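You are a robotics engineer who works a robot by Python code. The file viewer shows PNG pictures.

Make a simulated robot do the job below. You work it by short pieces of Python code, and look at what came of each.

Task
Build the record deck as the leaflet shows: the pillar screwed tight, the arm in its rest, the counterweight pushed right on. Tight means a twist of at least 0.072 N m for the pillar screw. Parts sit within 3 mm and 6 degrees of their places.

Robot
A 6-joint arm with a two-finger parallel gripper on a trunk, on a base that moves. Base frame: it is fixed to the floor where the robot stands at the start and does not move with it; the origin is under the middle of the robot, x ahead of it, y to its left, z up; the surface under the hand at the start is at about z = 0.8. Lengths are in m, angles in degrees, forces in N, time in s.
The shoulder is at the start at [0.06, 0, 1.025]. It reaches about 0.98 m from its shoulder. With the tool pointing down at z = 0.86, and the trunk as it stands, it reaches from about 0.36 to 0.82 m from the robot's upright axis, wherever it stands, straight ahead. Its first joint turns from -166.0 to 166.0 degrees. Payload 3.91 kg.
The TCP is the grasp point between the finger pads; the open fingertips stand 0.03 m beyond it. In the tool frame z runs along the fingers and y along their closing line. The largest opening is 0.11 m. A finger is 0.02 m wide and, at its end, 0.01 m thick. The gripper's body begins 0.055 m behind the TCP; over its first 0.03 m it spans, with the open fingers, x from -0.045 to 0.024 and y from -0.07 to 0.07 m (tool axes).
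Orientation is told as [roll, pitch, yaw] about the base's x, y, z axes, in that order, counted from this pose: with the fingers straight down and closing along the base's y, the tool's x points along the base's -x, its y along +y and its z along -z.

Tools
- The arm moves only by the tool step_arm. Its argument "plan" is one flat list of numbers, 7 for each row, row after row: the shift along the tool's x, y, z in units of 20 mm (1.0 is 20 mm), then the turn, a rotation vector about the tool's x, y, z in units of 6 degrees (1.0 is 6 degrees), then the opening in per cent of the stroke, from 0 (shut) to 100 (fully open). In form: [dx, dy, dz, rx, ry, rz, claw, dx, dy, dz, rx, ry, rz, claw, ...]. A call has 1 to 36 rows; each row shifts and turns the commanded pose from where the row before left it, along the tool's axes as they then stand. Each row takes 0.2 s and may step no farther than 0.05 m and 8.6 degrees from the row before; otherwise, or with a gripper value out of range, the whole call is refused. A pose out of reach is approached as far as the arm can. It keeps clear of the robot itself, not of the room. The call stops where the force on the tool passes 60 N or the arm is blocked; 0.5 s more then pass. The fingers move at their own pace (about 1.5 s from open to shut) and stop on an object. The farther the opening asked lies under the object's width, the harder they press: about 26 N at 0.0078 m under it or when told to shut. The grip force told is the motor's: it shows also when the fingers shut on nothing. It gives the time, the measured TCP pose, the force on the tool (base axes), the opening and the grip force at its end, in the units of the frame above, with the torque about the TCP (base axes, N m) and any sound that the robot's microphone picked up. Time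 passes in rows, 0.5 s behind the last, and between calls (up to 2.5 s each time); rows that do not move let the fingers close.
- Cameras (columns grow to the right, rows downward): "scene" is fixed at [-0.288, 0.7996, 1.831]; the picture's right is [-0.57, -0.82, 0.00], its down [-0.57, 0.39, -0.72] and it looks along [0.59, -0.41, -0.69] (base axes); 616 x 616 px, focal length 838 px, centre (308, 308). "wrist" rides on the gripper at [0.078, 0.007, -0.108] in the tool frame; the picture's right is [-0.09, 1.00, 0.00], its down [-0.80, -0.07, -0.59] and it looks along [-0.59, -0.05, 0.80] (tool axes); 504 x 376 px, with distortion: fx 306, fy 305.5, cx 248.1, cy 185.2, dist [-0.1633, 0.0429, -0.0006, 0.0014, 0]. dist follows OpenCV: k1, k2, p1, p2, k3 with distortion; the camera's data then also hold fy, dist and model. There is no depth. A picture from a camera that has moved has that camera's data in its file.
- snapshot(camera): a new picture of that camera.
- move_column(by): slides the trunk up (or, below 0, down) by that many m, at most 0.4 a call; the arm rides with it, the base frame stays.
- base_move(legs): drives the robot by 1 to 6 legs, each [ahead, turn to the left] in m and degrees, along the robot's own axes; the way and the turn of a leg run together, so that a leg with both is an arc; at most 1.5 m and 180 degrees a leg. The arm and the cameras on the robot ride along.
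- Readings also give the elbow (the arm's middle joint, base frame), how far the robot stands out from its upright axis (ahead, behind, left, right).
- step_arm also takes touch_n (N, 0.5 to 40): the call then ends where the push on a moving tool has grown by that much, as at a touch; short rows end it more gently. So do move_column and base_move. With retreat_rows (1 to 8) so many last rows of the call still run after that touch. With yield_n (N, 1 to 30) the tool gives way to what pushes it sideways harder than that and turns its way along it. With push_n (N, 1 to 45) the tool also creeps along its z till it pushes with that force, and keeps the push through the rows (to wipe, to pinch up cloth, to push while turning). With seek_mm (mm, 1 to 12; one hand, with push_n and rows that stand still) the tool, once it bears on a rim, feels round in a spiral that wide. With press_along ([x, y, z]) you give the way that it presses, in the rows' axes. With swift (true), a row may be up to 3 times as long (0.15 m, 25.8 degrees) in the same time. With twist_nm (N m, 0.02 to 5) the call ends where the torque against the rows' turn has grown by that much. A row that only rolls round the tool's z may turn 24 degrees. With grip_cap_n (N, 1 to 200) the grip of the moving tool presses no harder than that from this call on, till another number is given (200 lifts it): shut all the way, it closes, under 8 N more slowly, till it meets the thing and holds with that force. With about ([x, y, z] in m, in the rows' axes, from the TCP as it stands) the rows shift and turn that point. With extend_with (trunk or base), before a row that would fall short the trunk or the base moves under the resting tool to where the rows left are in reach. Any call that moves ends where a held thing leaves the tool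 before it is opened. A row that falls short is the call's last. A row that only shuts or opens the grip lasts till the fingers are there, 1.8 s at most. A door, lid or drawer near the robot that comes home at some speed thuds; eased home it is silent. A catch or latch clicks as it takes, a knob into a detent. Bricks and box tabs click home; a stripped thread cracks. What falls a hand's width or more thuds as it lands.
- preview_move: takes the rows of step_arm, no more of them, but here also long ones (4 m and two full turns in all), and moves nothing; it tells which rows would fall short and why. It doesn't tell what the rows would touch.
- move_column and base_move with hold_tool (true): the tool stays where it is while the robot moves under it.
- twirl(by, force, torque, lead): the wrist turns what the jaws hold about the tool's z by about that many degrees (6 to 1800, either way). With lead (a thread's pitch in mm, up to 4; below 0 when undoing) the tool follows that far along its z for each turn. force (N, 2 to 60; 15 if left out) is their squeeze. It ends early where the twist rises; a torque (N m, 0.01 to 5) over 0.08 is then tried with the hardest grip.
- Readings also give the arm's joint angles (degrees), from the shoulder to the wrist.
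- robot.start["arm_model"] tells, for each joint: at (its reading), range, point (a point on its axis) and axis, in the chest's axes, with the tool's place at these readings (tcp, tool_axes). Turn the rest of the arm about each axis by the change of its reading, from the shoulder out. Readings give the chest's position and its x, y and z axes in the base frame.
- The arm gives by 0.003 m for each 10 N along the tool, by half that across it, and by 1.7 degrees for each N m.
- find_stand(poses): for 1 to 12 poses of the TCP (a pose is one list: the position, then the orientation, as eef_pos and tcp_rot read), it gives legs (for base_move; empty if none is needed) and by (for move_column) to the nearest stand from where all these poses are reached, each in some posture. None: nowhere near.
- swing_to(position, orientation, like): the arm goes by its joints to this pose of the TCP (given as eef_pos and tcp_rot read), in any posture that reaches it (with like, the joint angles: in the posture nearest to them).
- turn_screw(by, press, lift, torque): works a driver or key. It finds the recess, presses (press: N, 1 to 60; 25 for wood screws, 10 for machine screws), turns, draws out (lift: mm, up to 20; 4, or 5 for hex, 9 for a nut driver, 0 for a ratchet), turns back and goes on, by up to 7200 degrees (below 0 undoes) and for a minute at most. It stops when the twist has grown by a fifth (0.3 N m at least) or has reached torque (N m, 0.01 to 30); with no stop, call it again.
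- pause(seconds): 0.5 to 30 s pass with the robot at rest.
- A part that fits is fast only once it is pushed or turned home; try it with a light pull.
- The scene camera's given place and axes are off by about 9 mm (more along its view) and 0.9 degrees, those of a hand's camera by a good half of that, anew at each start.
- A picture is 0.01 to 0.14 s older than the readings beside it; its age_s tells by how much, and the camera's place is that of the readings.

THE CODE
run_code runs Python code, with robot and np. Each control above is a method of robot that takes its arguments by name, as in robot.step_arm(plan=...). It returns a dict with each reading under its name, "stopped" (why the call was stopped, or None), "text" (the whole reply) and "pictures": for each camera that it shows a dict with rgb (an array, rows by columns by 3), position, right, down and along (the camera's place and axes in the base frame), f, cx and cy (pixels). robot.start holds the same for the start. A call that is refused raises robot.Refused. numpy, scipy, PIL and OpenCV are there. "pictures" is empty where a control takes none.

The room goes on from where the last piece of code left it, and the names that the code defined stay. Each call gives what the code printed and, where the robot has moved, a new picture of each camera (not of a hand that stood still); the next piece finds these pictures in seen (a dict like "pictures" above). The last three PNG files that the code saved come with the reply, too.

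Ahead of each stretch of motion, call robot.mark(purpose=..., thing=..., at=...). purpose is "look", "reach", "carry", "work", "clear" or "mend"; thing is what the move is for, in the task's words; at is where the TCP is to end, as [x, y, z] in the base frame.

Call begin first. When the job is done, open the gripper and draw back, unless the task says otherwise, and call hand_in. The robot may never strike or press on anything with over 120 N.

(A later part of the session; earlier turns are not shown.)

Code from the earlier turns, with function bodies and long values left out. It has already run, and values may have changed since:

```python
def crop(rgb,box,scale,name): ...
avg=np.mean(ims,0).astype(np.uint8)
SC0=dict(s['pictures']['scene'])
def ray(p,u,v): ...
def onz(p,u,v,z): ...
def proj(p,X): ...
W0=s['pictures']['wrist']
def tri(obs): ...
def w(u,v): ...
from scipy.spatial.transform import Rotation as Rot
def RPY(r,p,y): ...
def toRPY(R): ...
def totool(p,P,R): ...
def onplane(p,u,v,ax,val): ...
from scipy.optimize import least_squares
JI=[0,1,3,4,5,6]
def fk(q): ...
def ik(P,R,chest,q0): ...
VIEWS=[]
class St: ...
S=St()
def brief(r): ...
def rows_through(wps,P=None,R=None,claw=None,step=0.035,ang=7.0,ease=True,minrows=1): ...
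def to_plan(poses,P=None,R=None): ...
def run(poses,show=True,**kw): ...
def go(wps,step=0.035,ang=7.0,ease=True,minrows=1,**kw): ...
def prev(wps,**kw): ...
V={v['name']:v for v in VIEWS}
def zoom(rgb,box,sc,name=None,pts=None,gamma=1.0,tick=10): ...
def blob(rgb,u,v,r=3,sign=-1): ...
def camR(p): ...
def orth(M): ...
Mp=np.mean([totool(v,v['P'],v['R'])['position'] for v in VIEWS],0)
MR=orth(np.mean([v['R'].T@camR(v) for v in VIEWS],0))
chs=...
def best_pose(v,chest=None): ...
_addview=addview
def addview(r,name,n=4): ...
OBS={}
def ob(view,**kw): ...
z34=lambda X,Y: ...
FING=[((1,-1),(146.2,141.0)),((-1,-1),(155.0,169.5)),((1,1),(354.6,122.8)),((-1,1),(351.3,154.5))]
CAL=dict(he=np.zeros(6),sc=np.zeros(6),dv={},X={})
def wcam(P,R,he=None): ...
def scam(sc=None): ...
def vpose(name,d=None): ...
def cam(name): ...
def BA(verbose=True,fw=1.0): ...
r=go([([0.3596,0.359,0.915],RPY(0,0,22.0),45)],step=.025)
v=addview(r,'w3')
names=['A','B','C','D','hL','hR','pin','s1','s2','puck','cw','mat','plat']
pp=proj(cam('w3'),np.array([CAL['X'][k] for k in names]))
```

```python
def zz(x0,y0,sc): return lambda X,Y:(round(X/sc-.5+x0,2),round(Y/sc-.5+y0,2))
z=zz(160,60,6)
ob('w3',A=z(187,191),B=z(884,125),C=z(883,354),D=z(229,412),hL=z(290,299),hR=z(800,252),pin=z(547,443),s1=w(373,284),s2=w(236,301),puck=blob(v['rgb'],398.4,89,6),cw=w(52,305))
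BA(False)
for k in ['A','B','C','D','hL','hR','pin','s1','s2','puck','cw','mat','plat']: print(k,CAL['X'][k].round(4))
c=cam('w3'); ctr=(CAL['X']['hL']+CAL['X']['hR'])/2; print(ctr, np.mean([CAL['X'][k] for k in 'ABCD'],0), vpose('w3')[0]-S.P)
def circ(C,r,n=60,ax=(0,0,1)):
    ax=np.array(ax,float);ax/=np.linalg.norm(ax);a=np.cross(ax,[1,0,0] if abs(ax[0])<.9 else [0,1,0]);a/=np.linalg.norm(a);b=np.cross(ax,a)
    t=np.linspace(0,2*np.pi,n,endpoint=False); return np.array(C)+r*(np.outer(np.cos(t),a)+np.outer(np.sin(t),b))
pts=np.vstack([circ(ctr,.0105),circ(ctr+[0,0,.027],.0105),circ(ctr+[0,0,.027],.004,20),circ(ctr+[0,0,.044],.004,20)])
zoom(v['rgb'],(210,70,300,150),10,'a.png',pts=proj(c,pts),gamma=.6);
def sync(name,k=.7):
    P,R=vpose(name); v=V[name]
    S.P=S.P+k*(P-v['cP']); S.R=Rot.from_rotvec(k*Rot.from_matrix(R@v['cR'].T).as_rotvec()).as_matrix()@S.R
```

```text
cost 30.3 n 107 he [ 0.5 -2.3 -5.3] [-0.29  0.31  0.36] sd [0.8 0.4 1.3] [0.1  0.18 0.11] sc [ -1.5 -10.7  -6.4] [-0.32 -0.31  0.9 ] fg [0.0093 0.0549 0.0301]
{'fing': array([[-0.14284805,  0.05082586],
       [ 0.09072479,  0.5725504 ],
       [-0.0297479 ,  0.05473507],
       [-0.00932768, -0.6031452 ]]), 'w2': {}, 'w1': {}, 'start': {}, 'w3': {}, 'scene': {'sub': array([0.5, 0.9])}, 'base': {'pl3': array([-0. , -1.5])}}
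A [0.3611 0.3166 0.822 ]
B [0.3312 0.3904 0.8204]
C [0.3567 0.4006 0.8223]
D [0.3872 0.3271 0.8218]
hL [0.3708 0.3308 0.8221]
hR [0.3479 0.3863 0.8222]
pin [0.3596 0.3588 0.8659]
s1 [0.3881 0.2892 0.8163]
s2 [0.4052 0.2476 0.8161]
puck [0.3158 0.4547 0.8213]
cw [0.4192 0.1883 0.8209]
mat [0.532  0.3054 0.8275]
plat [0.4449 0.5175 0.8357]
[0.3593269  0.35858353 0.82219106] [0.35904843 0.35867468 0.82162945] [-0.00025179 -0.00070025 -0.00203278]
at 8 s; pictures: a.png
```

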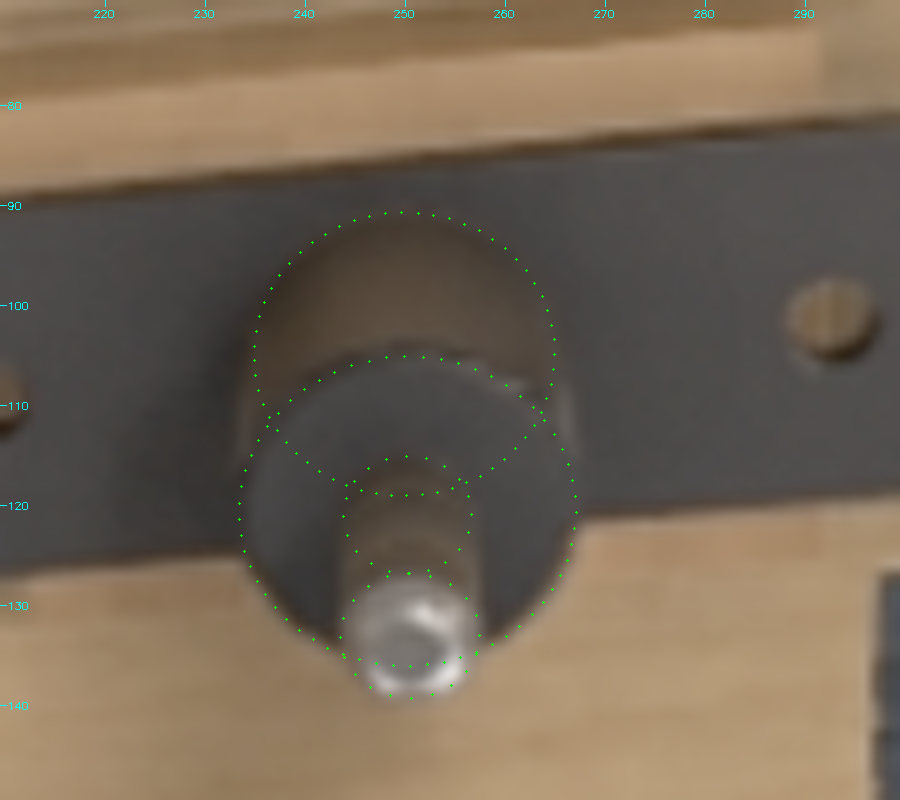

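```python
sync('w3',1.0)
Rp=RPY(0,0,22.3)
poses=rows_through([([0.3593,0.3586,0.857],Rp,32)],step=.02)
poses+= [(poses[-1][0],Rp,0)]
r=run(poses)
v=addview(r,'w4'); print(v['bP'],toRPY(v['bR']))
names=['A','B','C','D','hL','hR','pin','s1','s2','puck','cw','mat','plat']
pp=proj(cam('w4'),np.array([CAL['X'][k] for k in names]))
zoom(v['rgb'],(0,0,504,250),2.5,'a.png',pts=pp,gamma=.7,tick=20)
zoom(v['rgb'],(160,90,350,220),6,'b.png',pts=pp,gamma=.6);
```

```text
t 10.4 pos [0.3582, 0.3586, 0.8579] rot [0.1, -0.2, 22.2] F [0.4, 0.2, -0.3] T [0.02, 0.01, -0.02] gap 0.0207 grip 26.7 q [-53.4, 28.2, 0.0, 120.6, 0.0, 31.1, 31.1] chest [0.0325, -0.0, 1.0244] stop None
  > joints allow a turn about the tool's z of: [140.0, -200.0]
  > stops so far: 1
  err mm [-1.1  0.   0.9] deg [ 0.17 -0.15 -0.1 ]
[0.35880573 0.35874872 0.85792321] [ 0.06357984 -0.131156   22.26763153]
at 10 s; pictures: scene, wrist, a.png, b.png
```

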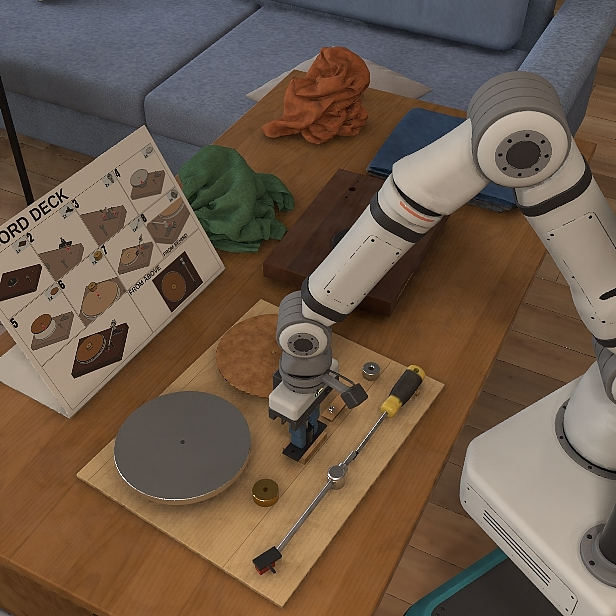

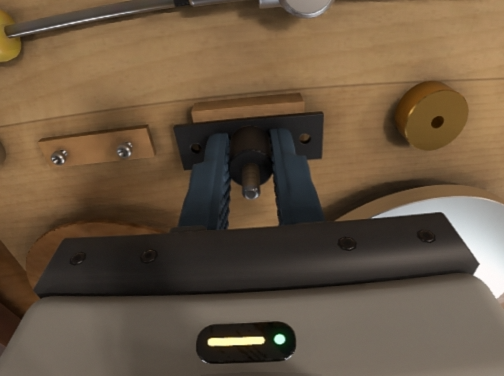

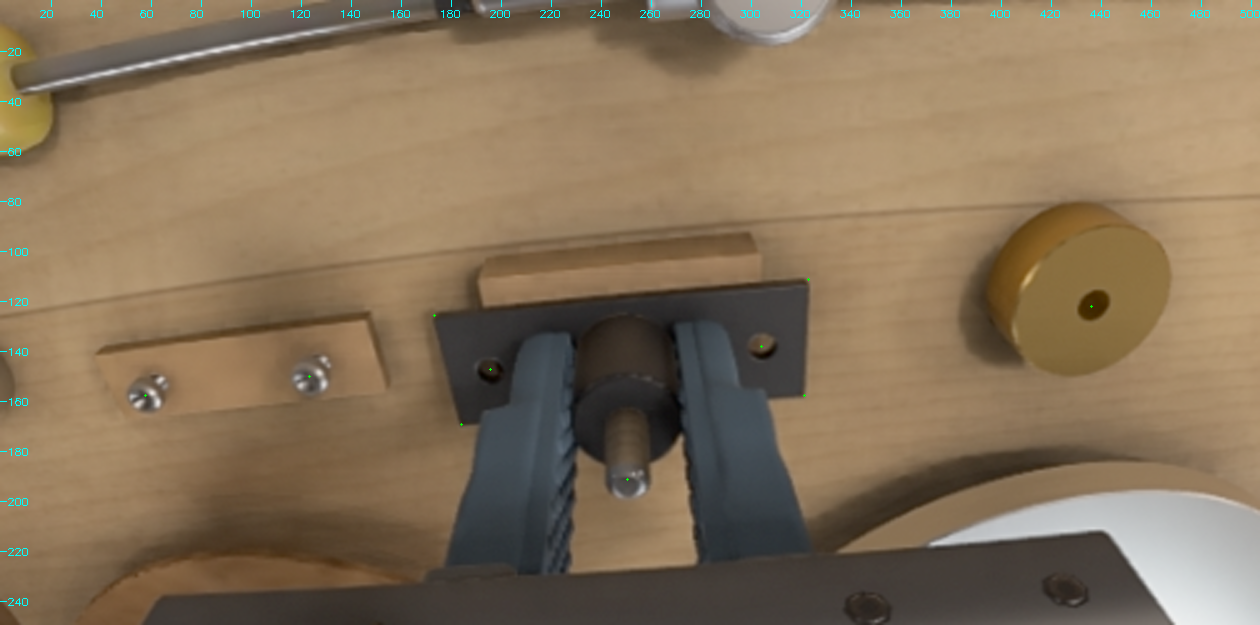

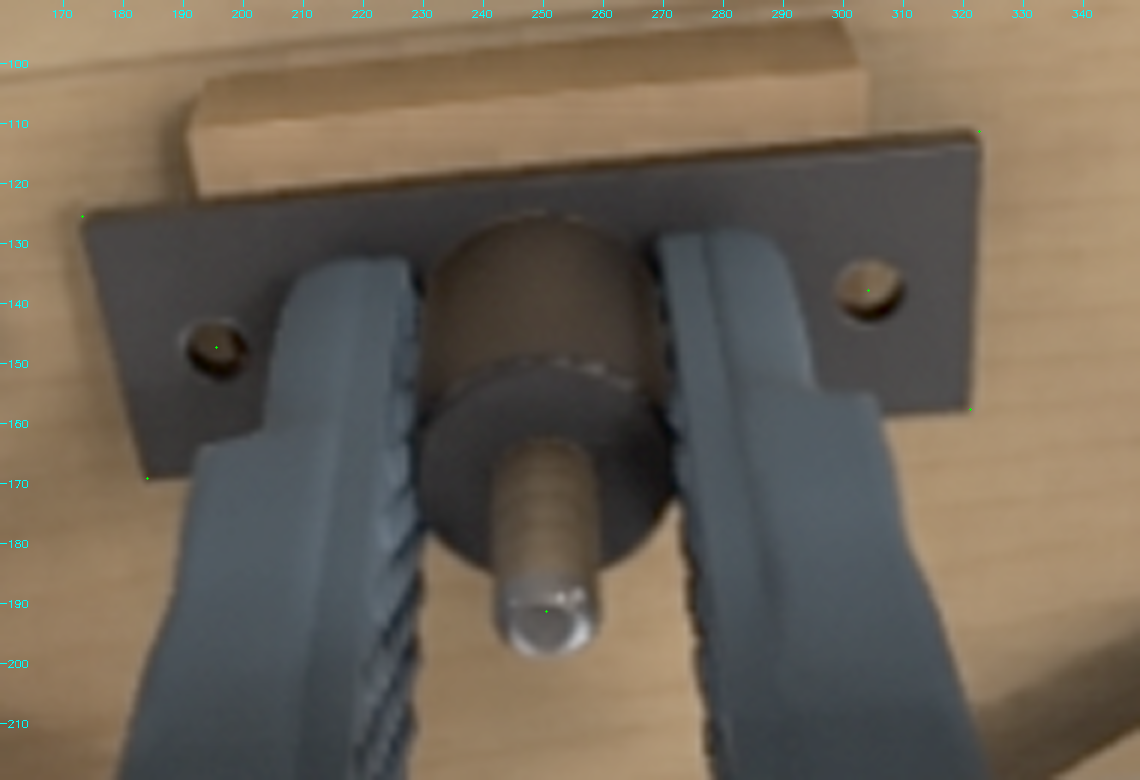

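```python
ob('w4',A=zz(160,90,6)(82,219),B=zz(160,90,6)(981,137),C=zz(160,90,6)(971,411),D=zz(160,90,6)(146,480),hL=zz(160,90,6)(216,349),hR=zz(160,90,6)(870,290),s1=w(310,378),s2=w(146,397),puck=blob(v['rgb'],437,121.5,8))
ob('scene',H0=blob(avg,352,188.5,5),HL=blob(avg,357.3,180.7,2),HR=blob(avg,345.6,196.6,2))
BA(False)
for k in('H0','HL','HR'): print(k,OBS[('scene',k)],onz(scam(),*OBS[('scene',k)],.838).round(4))
P4,R4=vpose('w4'); PIL_T={k:R4.T@(CAL['X'][k]-P4) for k in['A','B','C','D','hL','hR']}; print(PIL_T)
sync('w4',.5)
H0=onz(scam(),*OBS[('scene','H0')],.838)
robot.mark(purpose='carry',thing='pillar',at=[round(H0[0],3),round(H0[1],3),0.877])
r=go([(S.P+[0,0,.04],Rp,0),([0.42,0.31,0.97],RPY(0,0,23.5),0),([0.62,0.02,1.0],RPY(0,0,28),0)],step=.04)
v=addview(r,'w5'); zoom(v['rgb'],(0,0,504,250),2.5,'a.png',gamma=.6,tick=20)
r=go([([H0[0]-.02,H0[1]-.012,0.955],RPY(0,0,30.5),0)])
v=addview(r,'w6'); zoom(v['rgb'],(0,0,504,250),2.5,'b.png',gamma=.6,tick=20);
```

```text
cost 33.7 n 125 he [ 0.6 -2.4 -5.3] [-0.32  0.29  0.35] sd [0.8 0.4 1.2] [0.09 0.15 0.11] sc [ -1.9 -12.2  -6.4] [-0.26 -0.34  0.94] fg [0.0093 0.0549 0.0301]
{'fing': array([[-0.13668259,  0.06113714],
       [ 0.09773829,  0.5867702 ],
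       [-0.02867489,  0.04960007],
       [-0.01776708, -0.61352422]]), 'w2': {}, 'w1': {}, 'start': {}, 'w3': {}, 'scene': {'sub': array([0.5, 0.9])}, 'base': {'pl3': array([ 0. , -1.4])}, 'w4': {}}
H0 (np.float64(351.77), np.float64(188.83)) [ 0.8207 -0.0633  0.838 ]
HL (np.float64(357.26), np.float64(181.0)) [ 0.8367 -0.0888  0.838 ]
HR (np.float64(345.76), np.float64(196.84)) [ 0.8052 -0.0372  0.838 ]
{'A': array([ 0.01394153, -0.03984412,  0.03533515]), 'B': array([0.01363224, 0.03967588, 0.0368283 ]), 'C': array([-0.01377854,  0.0395564 ,  0.03527993]), 'D': array([-0.01417288, -0.03999841,  0.03563441]), 'hL': array([-0.00037532, -0.03033492,  0.03529828]), 'hR': array([-0.00021974,  0.02973038,  0.03544878])}
t 13.8 pos [0.6197, 0.0201, 1.0027] rot [0.2, -0.1, 27.7] F [-0.4, -0.7, -0.6] T [-0.03, 0.0, -0.01] gap 0.0207 grip 26.2 q [-2.1, 23.8, 0.0, 99.0, 0.3, 57.2, -25.8] chest [0.0326, -0.0, 1.0244] stop None
  > joints allow a turn about the tool's z of: [190.0, -140.0]
  > stops so far: 1
  err mm [-0.3  0.1  2.7] deg [ 0.22  0.01 -0.3 ]
t 15.7 pos [0.798, -0.0775, 0.9531] rot [-0.1, 0.0, 30.4] F [-0.3, 0.0, -1.0] T [0.0, -0.04, 0.0] gap 0.0207 grip 26.3 q [6.2, 53.6, 0.0, 53.4, -0.1, 72.8, -36.6] chest [0.0325, -0.0001, 1.0245] stop None
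  > joints allow a turn about the tool's z of: [210.0, -130.0]
  > stops so far: 1
  err mm [-2.7 -2.2 -1.9] deg [-0.09 -0.05 -0.1 ]
at 16 s; pictures: scene, wrist, a.png, b.png
```

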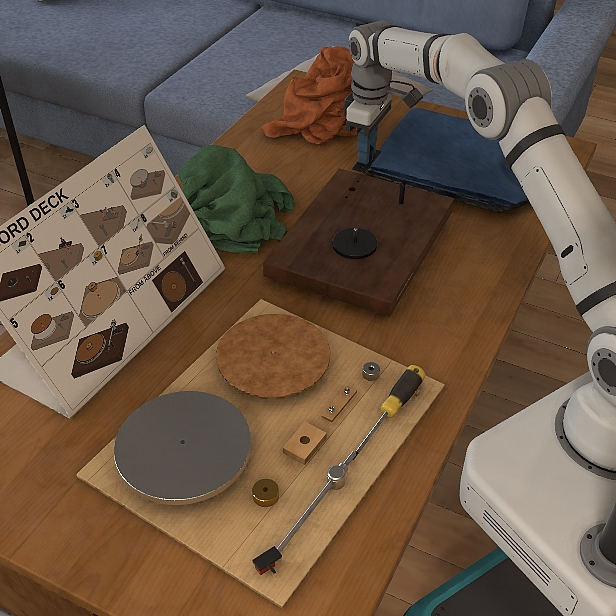

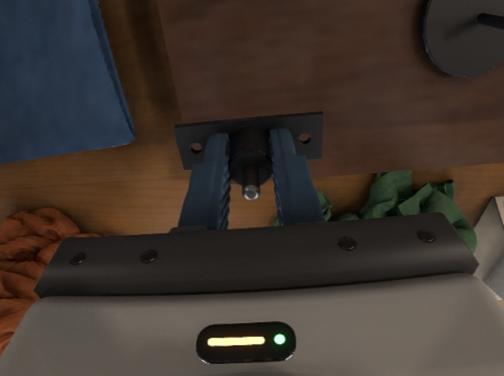

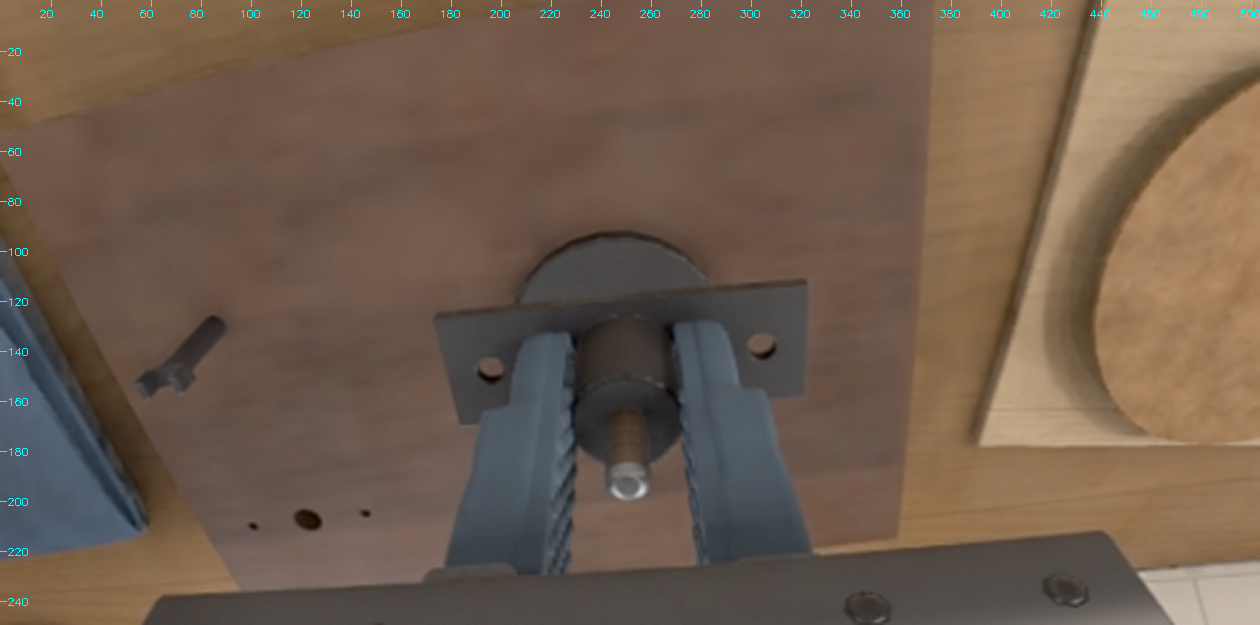

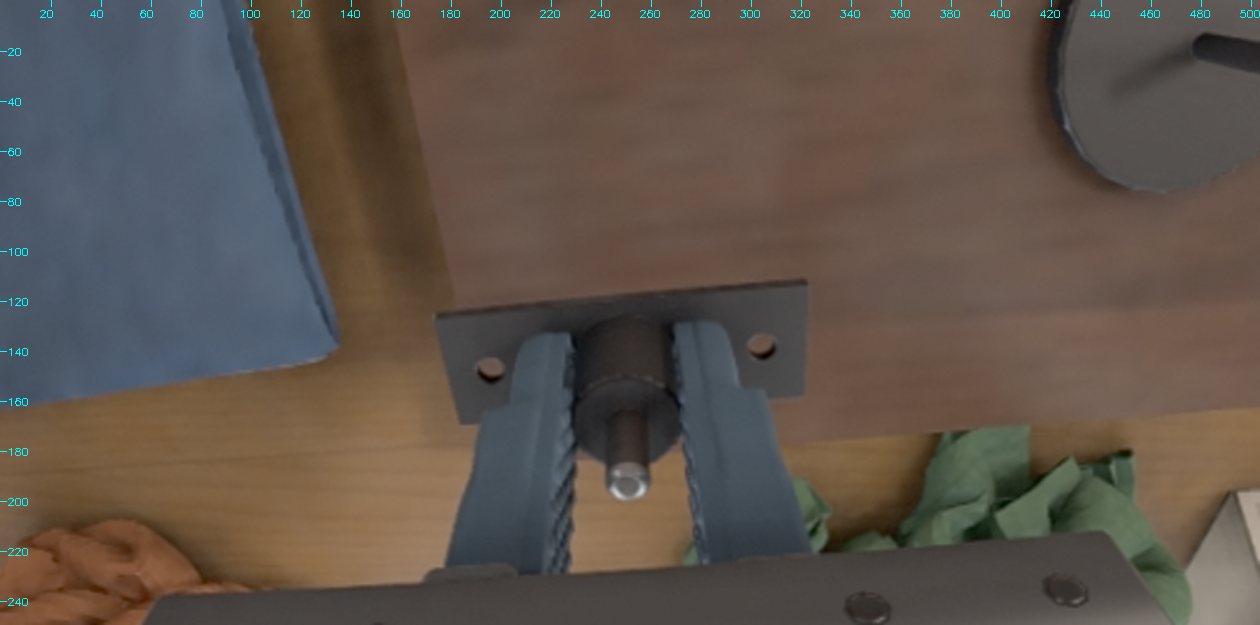

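```python
rr=robot.snapshot(camera='wrist'); print(rr.keys()); print(rr['text'])
def cmp(v):
    R=orth(camR(v))@MR.T; P=v['position']-R@Mp
    pf,rf,_=fk(v['q']); pf=pf+v['chest']
    f=lambda a:(np.array(a)*1000).round(1)
    g=lambda A:np.degrees(Rot.from_matrix(A@v['cR'].T).as_rotvec()).round(2)
    print(v['name'],'cam',f(P-v['cP']),g(R),'eef',f(v['P']-v['cP']),g(v['R']),'fk',f(pf-v['cP']),g(rf))
for n in('w3','w4','w5','w6'): cmp(V[n])
a=V['w5']['rgb']
ob('w5',H0=blob(a,123,207,7),HL=blob(a,100.7,209.7,3),HR=blob(a,145.5,204.7,3),tr1=w(979,446))
BA(False)
for k in('H0','HL','HR','sub','sp','rb','plt'): print(k,CAL['X'][k].round(4))
print(vpose('w6')[0]-S.P)
```

```text
dict_keys(['stopped', 'text', 'taken', 'pictures'])
taken
w3 cam [ 0.7 -1.6 -1.7] [-0.17  0.07  0.21] eef [-1.3 -0.1 -2.5] [-0.17  0.15  0.2 ] fk [-0.1 -0.9 -1.9] [-0.16  0.11  0.2 ]
w4 cam [0.1 0.5 1.6] [ 0.09 -0.1  -0.01] eef [-1.1  0.   0.9] [ 0.17 -0.15 -0.1 ] fk [-0.5 -0.   0.3] [ 0.08 -0.07  0.  ]
w5 cam [ 0.5 -1.5  2.7] [ 0.21 -0.13 -0.47] eef [-0.3  0.1  2.7] [ 0.22  0.01 -0.3 ] fk [-0.3  0.3  1.6] [ 0.25  0.   -0.26]
w6 cam [-3.1 -2.4 -0.5] [-0.09 -0.05 -0.1 ] eef [-2.7 -2.2 -1.9] [-0.09 -0.05 -0.1 ] fk [-2.5 -1.7 -0.5] [-0.12 -0.19 -0.07]
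cost 38.9 n 130 he [ 1.2 -2.6 -5.7] [-0.35  0.22  0.25] sd [0.7 0.4 1.2] [0.09 0.13 0.1 ] sc [ -5.9 -13.5 -10.3] [-0.27 -0.59  0.98] fg [0.0094 0.0551 0.0301]
{'fing': array([[-0.0753127 , -0.04414913],
       [ 0.12415088,  0.5102766 ],
       [-0.0802607 ,  0.23242397],
       [-0.13889727, -0.44352843]]), 'w2': {}, 'w1': {'plb': array([ 0.7, -0.3])}, 'w5': {}, 'start': {}, 'w3': {}, 'scene': {'sub': array([0.6, 1. ])}, 'base': {'pl3': array([-0. , -1.5])}, 'w4': {}}
H0 [ 0.8193 -0.0617  0.8416]
HL [ 0.8359 -0.0878  0.8407]
HR [ 0.8043 -0.0359  0.8414]
sub [0.6697 0.0393 0.8482]
sp [0.6723 0.0392 0.8781]
rb [ 0.7285 -0.1162  0.8398]
plt [0.5076 0.0809 0.8427]
[-0.00276779 -0.00212792 -0.00096013]
at 16 s; pictures: none, as the robot has not moved
```

```python
H0=CAL['X']['H0']; d=CAL['X']['HR']-CAL['X']['HL']; yawP=np.degrees(np.arctan2(d[1],d[0]))-90; print(yawP)
sync('w6',.6)
r=go([([H0[0],H0[1],0.928],RPY(0,0,31.2),0)],step=.015)
v=addview(r,'w7'); cmp(v)
pp=proj(cam('w7'),np.array([CAL['X'][k] for k in('H0','HL','HR')])); print(pp)
zoom(v['rgb'],(160,70,350,200),6,'a.png',pts=pp,gamma=.6);
sc2=np.mean([robot.snapshot(camera='scene')['pictures']['scene']['rgb'].astype(float) for i in range(3)],0).astype(np.uint8)
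zoom(sc2,(320,120,420,220),9,'b.png',gamma=.55);
```

```text
31.271983299055464
t 17.0 pos [0.8178, -0.0602, 0.9279] rot [-0.3, 0.1, 31.0] F [0.1, 0.9, -0.9] T [0.0, -0.02, 0.02] gap 0.0207 grip 25.9 q [4.8, 59.0, 0.0, 46.8, -0.1, 74.0, -35.6] chest [0.0326, -0.0, 1.0245] stop None
  > joints allow a turn about the tool's z of: [200.0, -130.0]
  > stops so far: 1
  err mm [-1.5  1.5 -0.1] deg [-0.31 -0.07 -0.2 ]
w7 cam [0.9 0.2 1.7] [-0.17 -0.14 -0.45] eef [-1.5  1.5 -0.1] [-0.31 -0.07 -0.2 ] fk [0.  0.4 0.8] [-0.11 -0.2  -0.37]
[[248.72488485 106.48978924]
 [204.90699021 111.23537031]
 [291.90934888 103.3628686 ]]
at 17 s; pictures: scene, wrist, a.png, b.png
```

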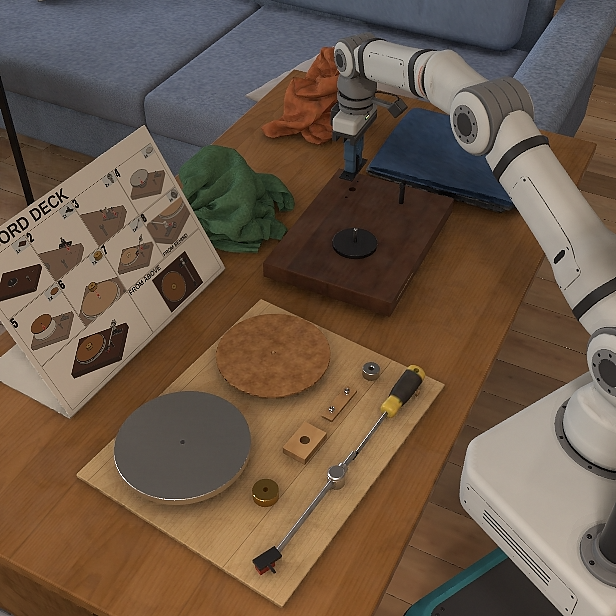

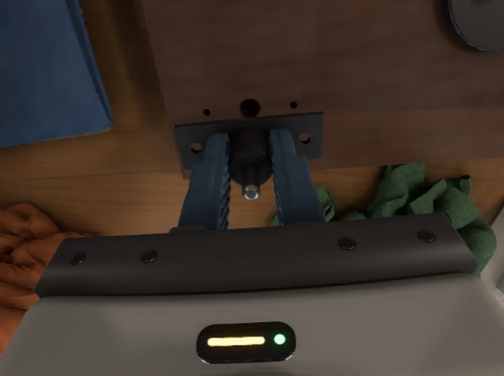

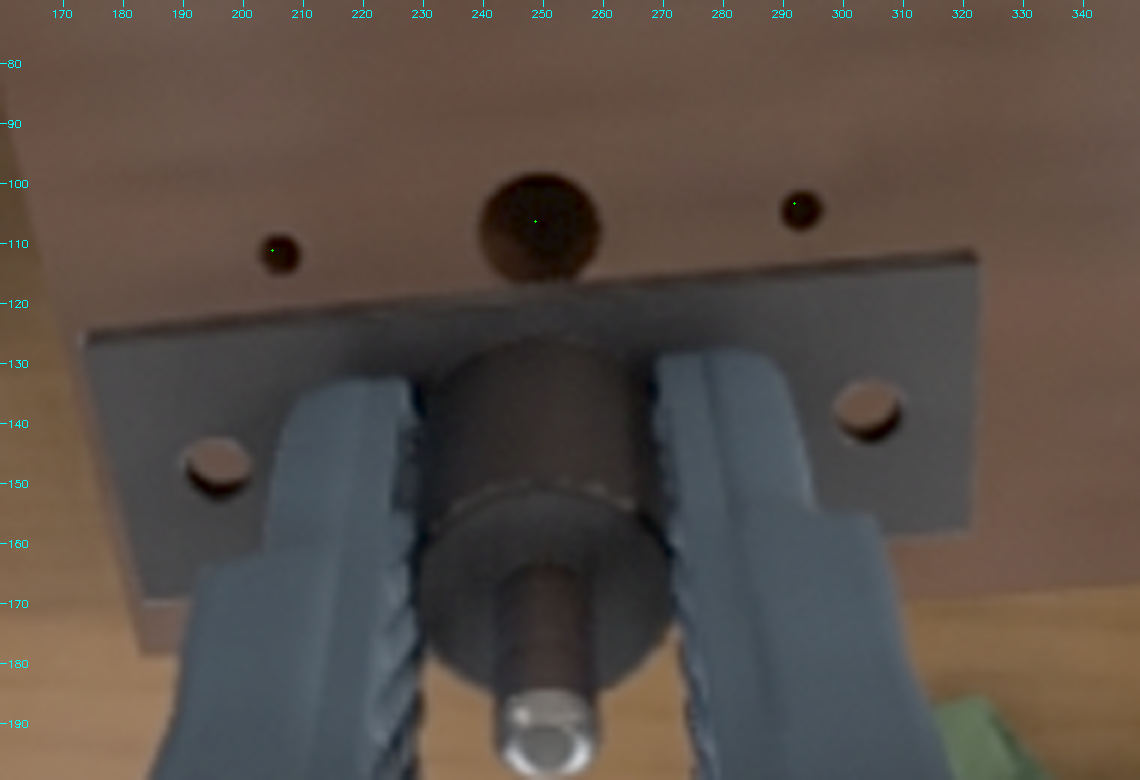

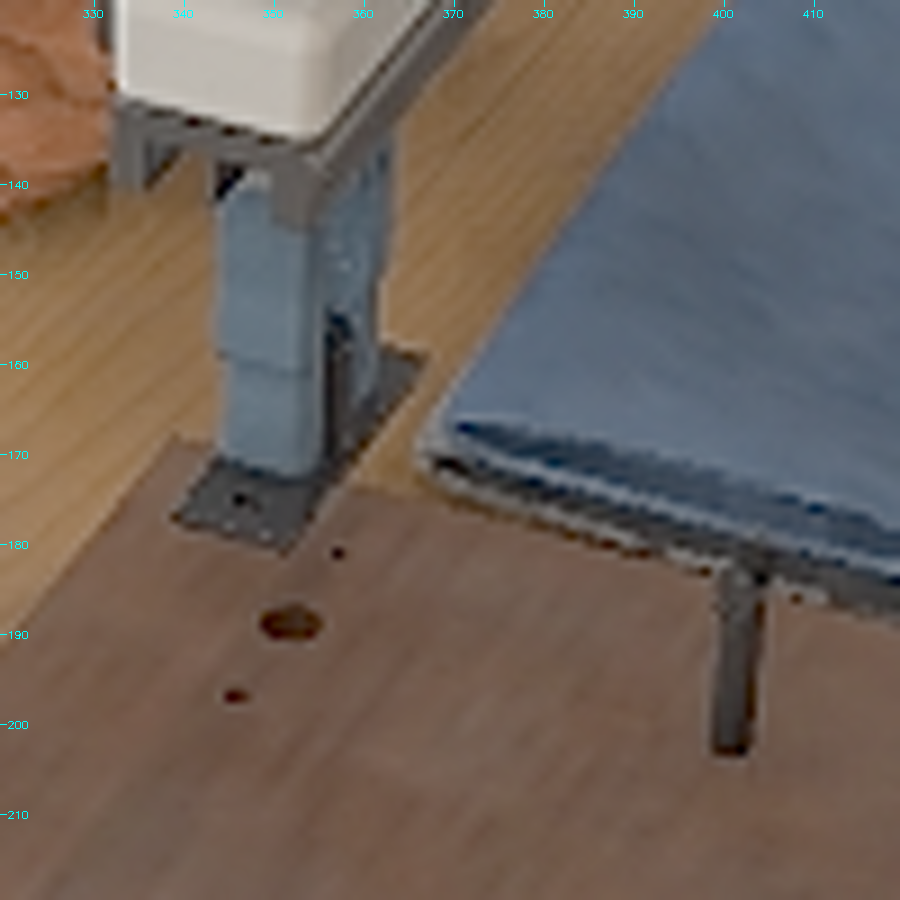

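```python
z=zz(160,70,6); a=V['w7']['rgb']
ob('w7',H0=z(540,230),HL=blob(a,206.2,111.8,4),HR=blob(a,293,104.5,4))
BA(False)
for k in('H0','HL','HR','sub','sp','rb','plt','hL','hR'): print(k,CAL['X'][k].round(4))
print(np.linalg.norm(CAL['X']['HL']-CAL['X']['HR']),np.linalg.norm(CAL['X']['hL']-CAL['X']['hR']))
CT=wcam(np.zeros(3),np.eye(3))
P4,R4=vpose('w4'); zf=(R4.T@((CAL['X']['hL']+CAL['X']['hR'])/2-P4))[2]; print(zf)
hl=onplane(CT,*z(217,467),2,zf); hr=onplane(CT,*z(868,410),2,zf); print(hl,hr,np.linalg.norm(hl-hr))
P7,R7=vpose('w7')
HLt=R7.T@(CAL['X']['HL']-P7);HRt=R7.T@(CAL['X']['HR']-P7);H0t=R7.T@(CAL['X']['H0']-P7);print(HLt.round(4),HRt.round(4),H0t.round(4))
print('yaw pillar in tool',np.degrees(np.arctan2(*(hr-hl)[:2])),'holes',np.degrees(np.arctan2(*(HRt-HLt)[:2])), toRPY(R7),P7)
print('socket dia',np.linalg.norm(onz(cam('w7'),*z(479,235),.841)-onz(cam('w7'),*z(602,226),.841)))
```

```text
cost 39.7 n 136 he [ 1.4 -2.8 -5.7] [-0.36  0.13  0.18] sd [0.7 0.4 1.2] [0.09 0.11 0.08] sc [ -7.4 -14.4 -11.1] [-0.26 -0.66  1.04] fg [0.0094 0.0552 0.0301]
{'fing': array([[-0.07554628, -0.13980333],
       [ 0.1054993 ,  0.42271995],
       [-0.06678582,  0.34436655],
       [-0.18305291, -0.34992829]]), 'w2': {}, 'w1': {'plb': array([ 0.7, -0.3])}, 'w5': {}, 'start': {}, 'w3': {}, 'w7': {}, 'scene': {'sub': array([0.5, 1. ])}, 'base': {'pl3': array([-0. , -1.5])}, 'w4': {}}
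H0 [ 0.8197 -0.0611  0.8421]
HL [ 0.8354 -0.0869  0.8419]
HR [ 0.8044 -0.0352  0.8422]
sub [0.67   0.0397 0.8486]
sp [0.6726 0.0396 0.8785]
rb [ 0.7291 -0.1158  0.8402]
plt [0.5079 0.0811 0.8429]
hL [0.3704 0.3308 0.8235]
hR [0.3474 0.3862 0.8234]
0.06033975908100851 0.05999250951944465
0.03451607956764856
[ 0.0002 -0.0302  0.0345] [0.0005 0.0295 0.0345] 0.05970075376408576
[-0.0008 -0.0301  0.087 ] [-0.0008  0.0302  0.0864] [-0.0006  0.0001  0.0866]
yaw pillar in tool 0.28791606655709323 holes 0.0739158398240973 [-2.36346223e-01 -2.36625769e-02  3.08572858e+01] [ 0.81903586 -0.06118102  0.92873241]
socket dia 0.014264865833172343
at 17 s; pictures: none, as the robot has not moved
```

```python
sync('w7',1.0)
H0=(CAL['X']['H0']+CAL['X']['HL']+CAL['X']['HR'])/3
Rq=RPY(0,0,30.75); T=H0-Rq@np.array([.00035,-.00035,0]); print(T)
r=go([([T[0],T[1],0.903],Rq,0),([T[0],T[1],0.876],Rq,0)],step=.006,touch_n=6)
v=addview(r,'w8'); cmp(v)
zoom(v['rgb'],(160,90,350,220),6,'a.png',gamma=.55);
```

```text
[ 0.819965   -0.06056746  0.84208802]
t 19.6 pos [0.8219, -0.0595, 0.8926] rot [0.1, -0.1, 30.9] F [0.8, -0.3, 1.2] T [-0.06, 0.0, -0.02] gap 0.0207 grip 25.8 q [4.7, 61.5, 0.0, 47.4, 0.1, 71.1, -35.7] chest [0.0326, -0.0001, 1.0244] stop stopped in row 9: the force on the tool changed by as much as was asked; the commanded pose now lies on the row's line, as far along as the tool got
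  > joints allow a turn about the tool's z of: [200.0, -130.0]
  > stops so far: 1
  > stopped in row 9: the force on the tool changed by as much as was asked; the commanded pose now lies on the row's line, as far along as the tool got
  err mm [ 1.9  1.1 16.6] deg [ 0.14 -0.03  0.15]
w8 cam [-0.1 -1.   1.2] [ 0.02 -0.   -0.18] eef [0. 0. 0.] [0. 0. 0.] fk [ 0.1 -0.1  0.5] [-0.04  0.02  0.07]
at 20 s; pictures: scene, wrist, a.png
```

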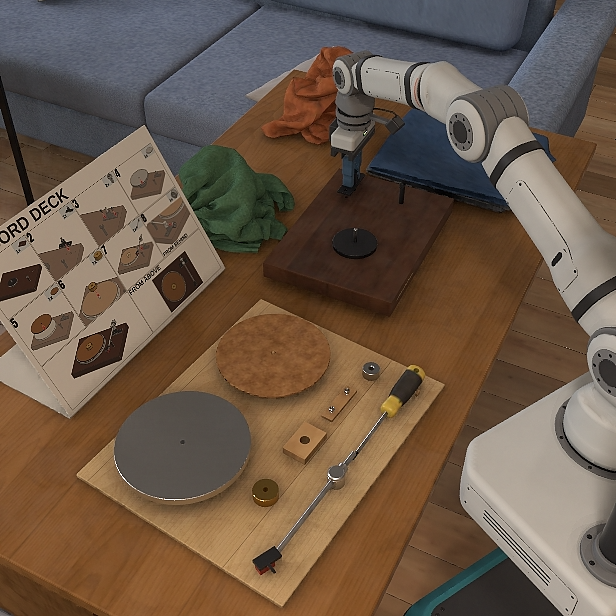

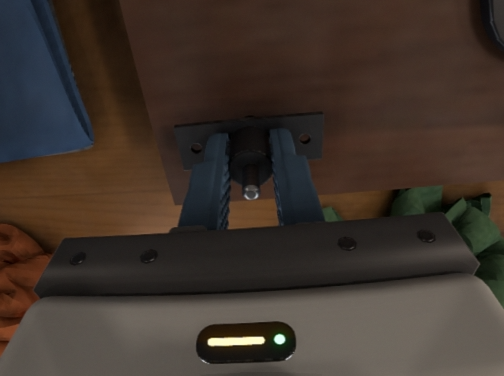

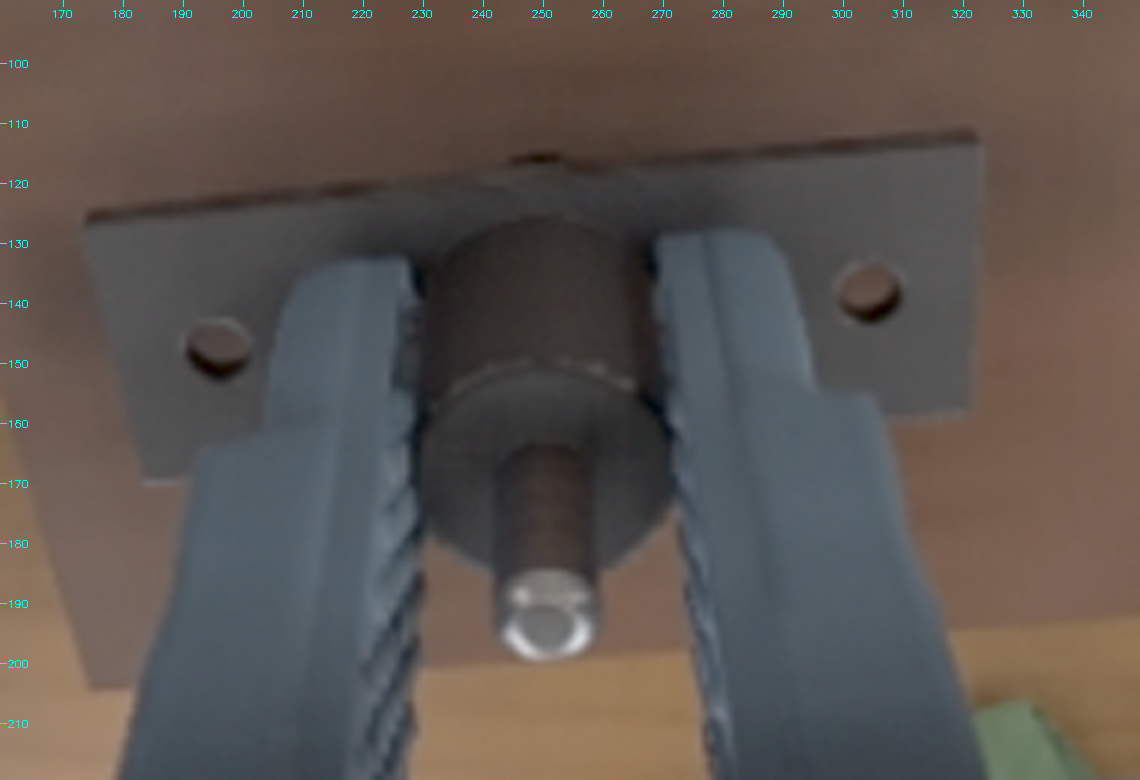

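```python
P8,R8=vpose('w8'); print(P8,toRPY(R8))
e=onz(cam('w8'),*zz(160,90,6)(536,152),.8421); print('near edge',e,'centre ->',e+.0071*np.array([np.cos(.54),np.sin(.54),0]))
sync('w8',1.0)
r=go([([T[0]-.0002,T[1],0.8935],Rq,0),([T[0]-.0002,T[1],0.8935],Rq,0),([T[0]-.0002,T[1],0.876],Rq,0)],step=.003,touch_n=6)
v=addview(r,'w9'); cmp(v)
zoom(v['rgb'],(160,90,350,220),6,'a.png',gamma=.55);
```

```text
[ 0.82188741 -0.05986835  0.89316205] [ 0.09332713 -0.08695397 30.87776953]
near edge [ 0.81366709 -0.06438188  0.8421    ] centre -> [ 0.81975682 -0.06073152  0.8421    ]
t 21.8 pos [0.819, -0.0609, 0.8806] rot [0.0, -0.1, 30.9] F [-0.3, 0.1, 1.4] T [-0.04, -0.01, 0.0] gap 0.0207 grip 25.8 q [4.8, 61.6, 0.0, 49.1, 0.1, 69.2, -35.7] chest [0.0326, -0.0, 1.0244] stop stopped in row 8: the force on the tool changed by as much as was asked; the commanded pose now lies on the row's line, as far along as the tool got
  > joints allow a turn about the tool's z of: [200.0, -130.0]
  > stops so far: 1
  > stopped in row 8: the force on the tool changed by as much as was asked; the commanded pose now lies on the row's line, as far along as the tool got
  err mm [-0.8 -0.3  4.6] deg [ 0.05 -0.09  0.15]
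w9 cam [0.1 0.5 0.6] [0.03 0.05 0.04] eef [0. 0. 0.] [0. 0. 0.] fk [0.7 0.3 0.5] [ 0.03 -0.03 -0.04]
at 22 s; pictures: scene, wrist, a.png
```

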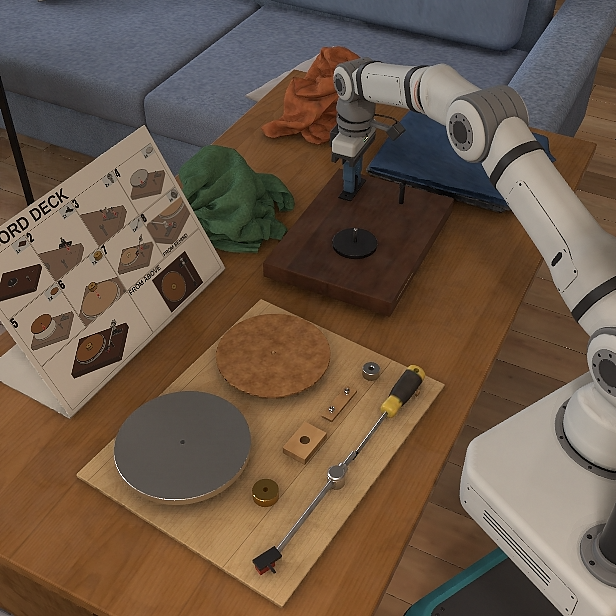

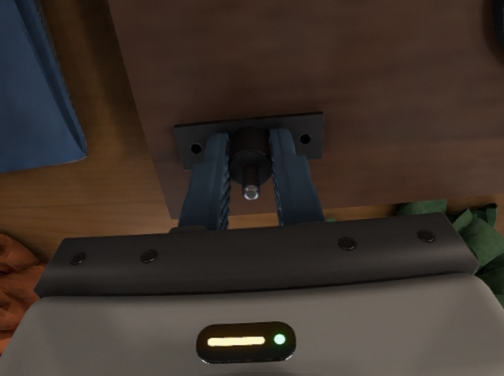

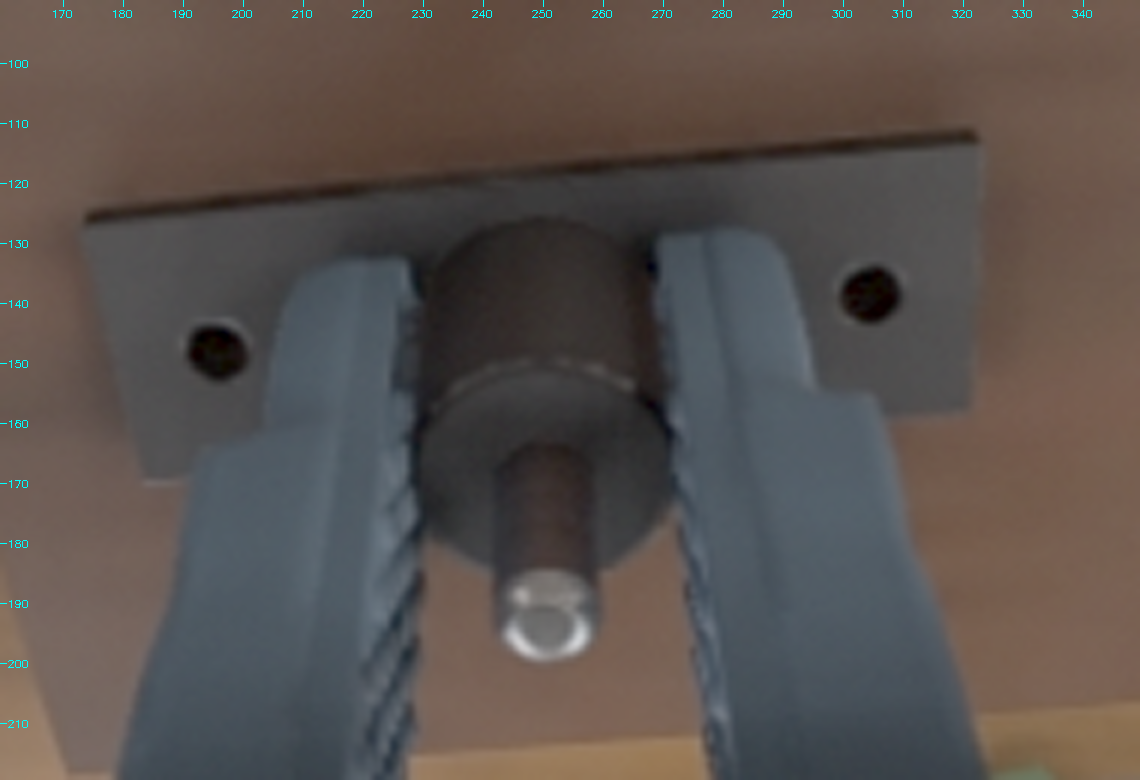

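```python
def Hm(P,R): M=np.eye(4);M[:3,:3]=R;M[:3,3]=P;return M
def ikq(P,R,chest,q0):
    q0=np.array(q0,float)
    def f(x):
        q=q0.copy();q[JI]=x;p,r,_=fk(q)
        return np.r_[(p+chest-P)*1000,Rot.from_matrix(r@R.T).as_rotvec()*200]
    r=least_squares(f,q0[JI]);q=q0.copy();q[JI]=r.x;return q
def synced(n,k):
    P,R=vpose(n);v=V[n]
    return Hm(v['cP']+k*(P-v['cP']),Rot.from_rotvec(k*Rot.from_matrix(R@v['cR'].T).as_rotvec()).as_matrix()@v['cR'])
ks=dict(base=0,w1=0,w2=0,w3=1,w4=.5,w5=0,w6=.6,w7=1)
order=['base','w1','w2','w3','w4','w5','w6','w7','w8']
Tt=Hm(*vpose('base')); chain={'base':Tt}
for a,b in zip(order[:-1],order[1:]):
    Tb=Hm(V[b]['cP'],V[b]['cR']) if b!='w8' else Hm([T[0],T[1],0.893],Rq)
    Tt=Tt@np.linalg.inv(synced(a,ks[a]))@Tb; chain[b]=Tt
ch=np.array([.0325,0,1.0244])
for a,b in zip(order[:-1],order[1:]):
    qc=ikq(chain[b][:3,3],chain[b][:3,:3],ch,V[b]['q']); qa=ikq(*vpose(b),ch,V[b]['q'])
    Pp=chain[b][:3,3]+.1*(chain[a][:3,3]-chain[b][:3,3]); qp=ikq(Pp,orth(.9*chain[b][:3,:3]+.1*chain[a][:3,:3]),ch,V[b]['q'])
    print(b,'dq',(qa-qc)[JI].round(2),'dir',(qc-qp)[JI].round(2),'dP',((vpose(b)[0]-chain[b][:3,3])*1e3).round(1))
zoom(V['w4']['rgb'],(35,120,160,175),10,'a.png',gamma=.7);
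```

```text
w1 dq [ 0.15  0.23  0.09 -0.03 -0.15 -0.24] dir [-3.97  0.46  0.71  0.   -1.17  1.85] dP [ 0.6 -0.7 -1.8]
w2 dq [ 0.06 -0.04  0.15 -0.03 -0.14 -0.21] dir [-1.55  1.97 -1.49  0.   -0.48  1.55] dP [ 0.1 -0.7 -0.5]
w3 dq [ 0.08  0.21 -0.06 -0.02  0.05 -0.23] dir [-0.07  1.23 -0.23  0.   -1.    0.02] dP [ 0.5 -0.5 -1.4]
w4 dq [ 0.02  0.04  0.05 -0.05 -0.02 -0.07] dir [-0.    0.67  0.1   0.   -0.79 -0.01] dP [-0.1 -0.5 -0.5]
w5 dq [ 0.06  0.05 -0.35  0.11  0.33  0.09] dir [ 3.97  1.95 -5.6  -0.01  3.66 -4.54] dP [ 1.1 -0.2  1.6]
w6 dq [ 0.07 -0.28  0.78 -0.22 -0.57 -0.05] dir [ 0.63  3.94 -6.89 -0.    2.95 -0.87] dP [-1.5 -1.5 -1.5]
w7 dq [-0.08 -0.31  0.67 -0.37 -0.54  0.45] dir [-0.13  0.58 -0.73  0.01  0.16  0.05] dP [-0.7 -0.2 -0.4]
w8 dq [-0.09  0.15 -0.26 -0.24 -0.08  0.31] dir [-0.    0.22  0.11  0.02 -0.32  0.  ] dP [ 1.3  0.3 -0.3]
at 22 s; pictures: a.png
```

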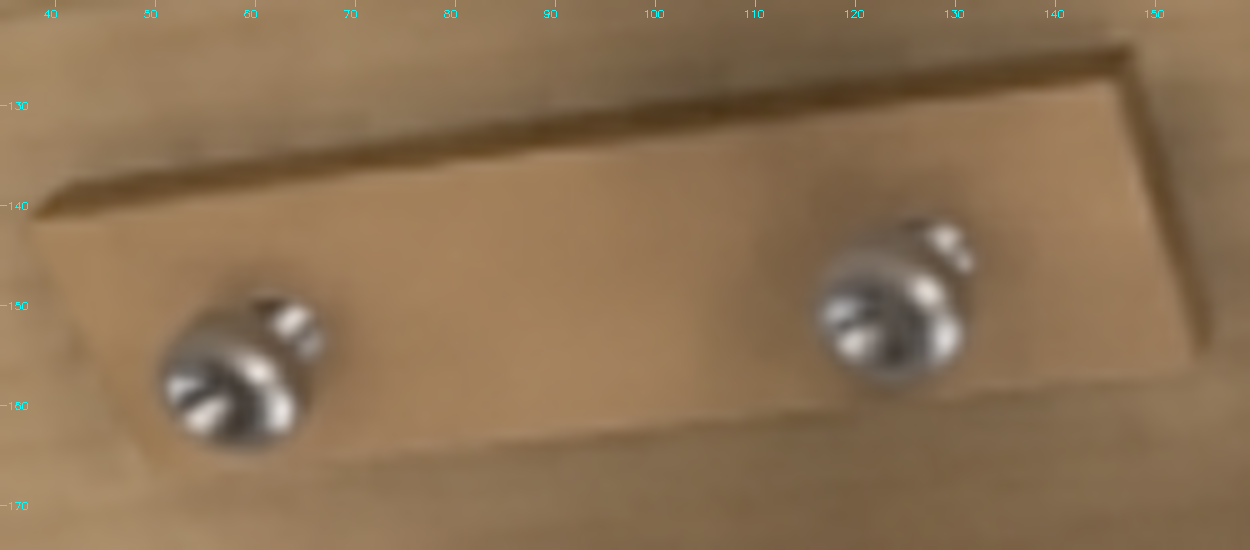

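```python
sync('w9',1.0)
robot.mark(purpose='clear',thing='pillar',at=[0.82,-0.061,0.93])
P=S.P.copy()
poses=[(P,S.R.copy(),30)]+rows_through([(P+[0,0,.05],Rq,30)],claw=30,step=.02)
r=run(poses); v=addview(r,'w10'); zoom(v['rgb'],(160,70,350,200),6,'a.png',gamma=.55)
s2=CAL['X']['s2']; print(s2,CAL['X']['s1'])
robot.mark(purpose='reach',thing='screw',at=[round(s2[0],3),round(s2[1],3),0.844])
r=go([([0.76,-0.02,0.965],RPY(0,0,30),28),([0.47,0.2,0.94],RPY(0,0,24),20),([s2[0],s2[1],0.875],RPY(0,0,22.3),17)],step=.04)
v=addview(r,'w11'); cmp(v)
pp=proj(cam('w11'),np.array([CAL['X'][k] for k in('s1','s2','cw','mat')]))
zoom(v['rgb'],(130,70,350,200),5.5,'b.png',pts=pp,gamma=.6);
```

```text
t 23.7 pos [0.8199, -0.0612, 0.9314] rot [0.1, 0.0, 30.9] F [0.7, -0.1, -0.4] T [0.02, 0.04, -0.04] gap 0.0329 grip 0.1 q [4.8, 59.0, 0.0, 46.6, 0.1, 74.4, -35.7] chest [0.0327, -0.0002, 1.0244] stop None
  > joints allow a turn about the tool's z of: [200.0, -130.0]
  > stops so far: 1
  err mm [ 0.7 -0.5  0.4] deg [0.09 0.05 0.15]
[0.40513951 0.24799024 0.81731312] [0.38794799 0.28948868 0.81734951]
t 27.2 pos [0.402, 0.2482, 0.8789] rot [0.4, 0.2, 22.4] F [-0.7, -0.3, 0.5] T [0.0, 0.02, 0.0] gap 0.0188 grip 0.0 q [-38.3, 21.0, 0.0, 128.6, 0.7, 30.5, 15.4] chest [0.0324, -0.0002, 1.0245] stop None
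  > joints allow a turn about the tool's z of: [150.0, -180.0]
  > stops so far: 1
  err mm [-3.1  0.2  3.9] deg [0.29 0.34 0.1 ]
w11 cam [-0.5 -0.9  6.2] [0.1  0.2  0.06] eef [-3.1  0.2  3.9] [0.29 0.34 0.1 ] fk [-1.1 -0.5  4.6] [ 0.22  0.29 -0.  ]
at 27 s; pictures: scene, wrist, a.png, b.png
```

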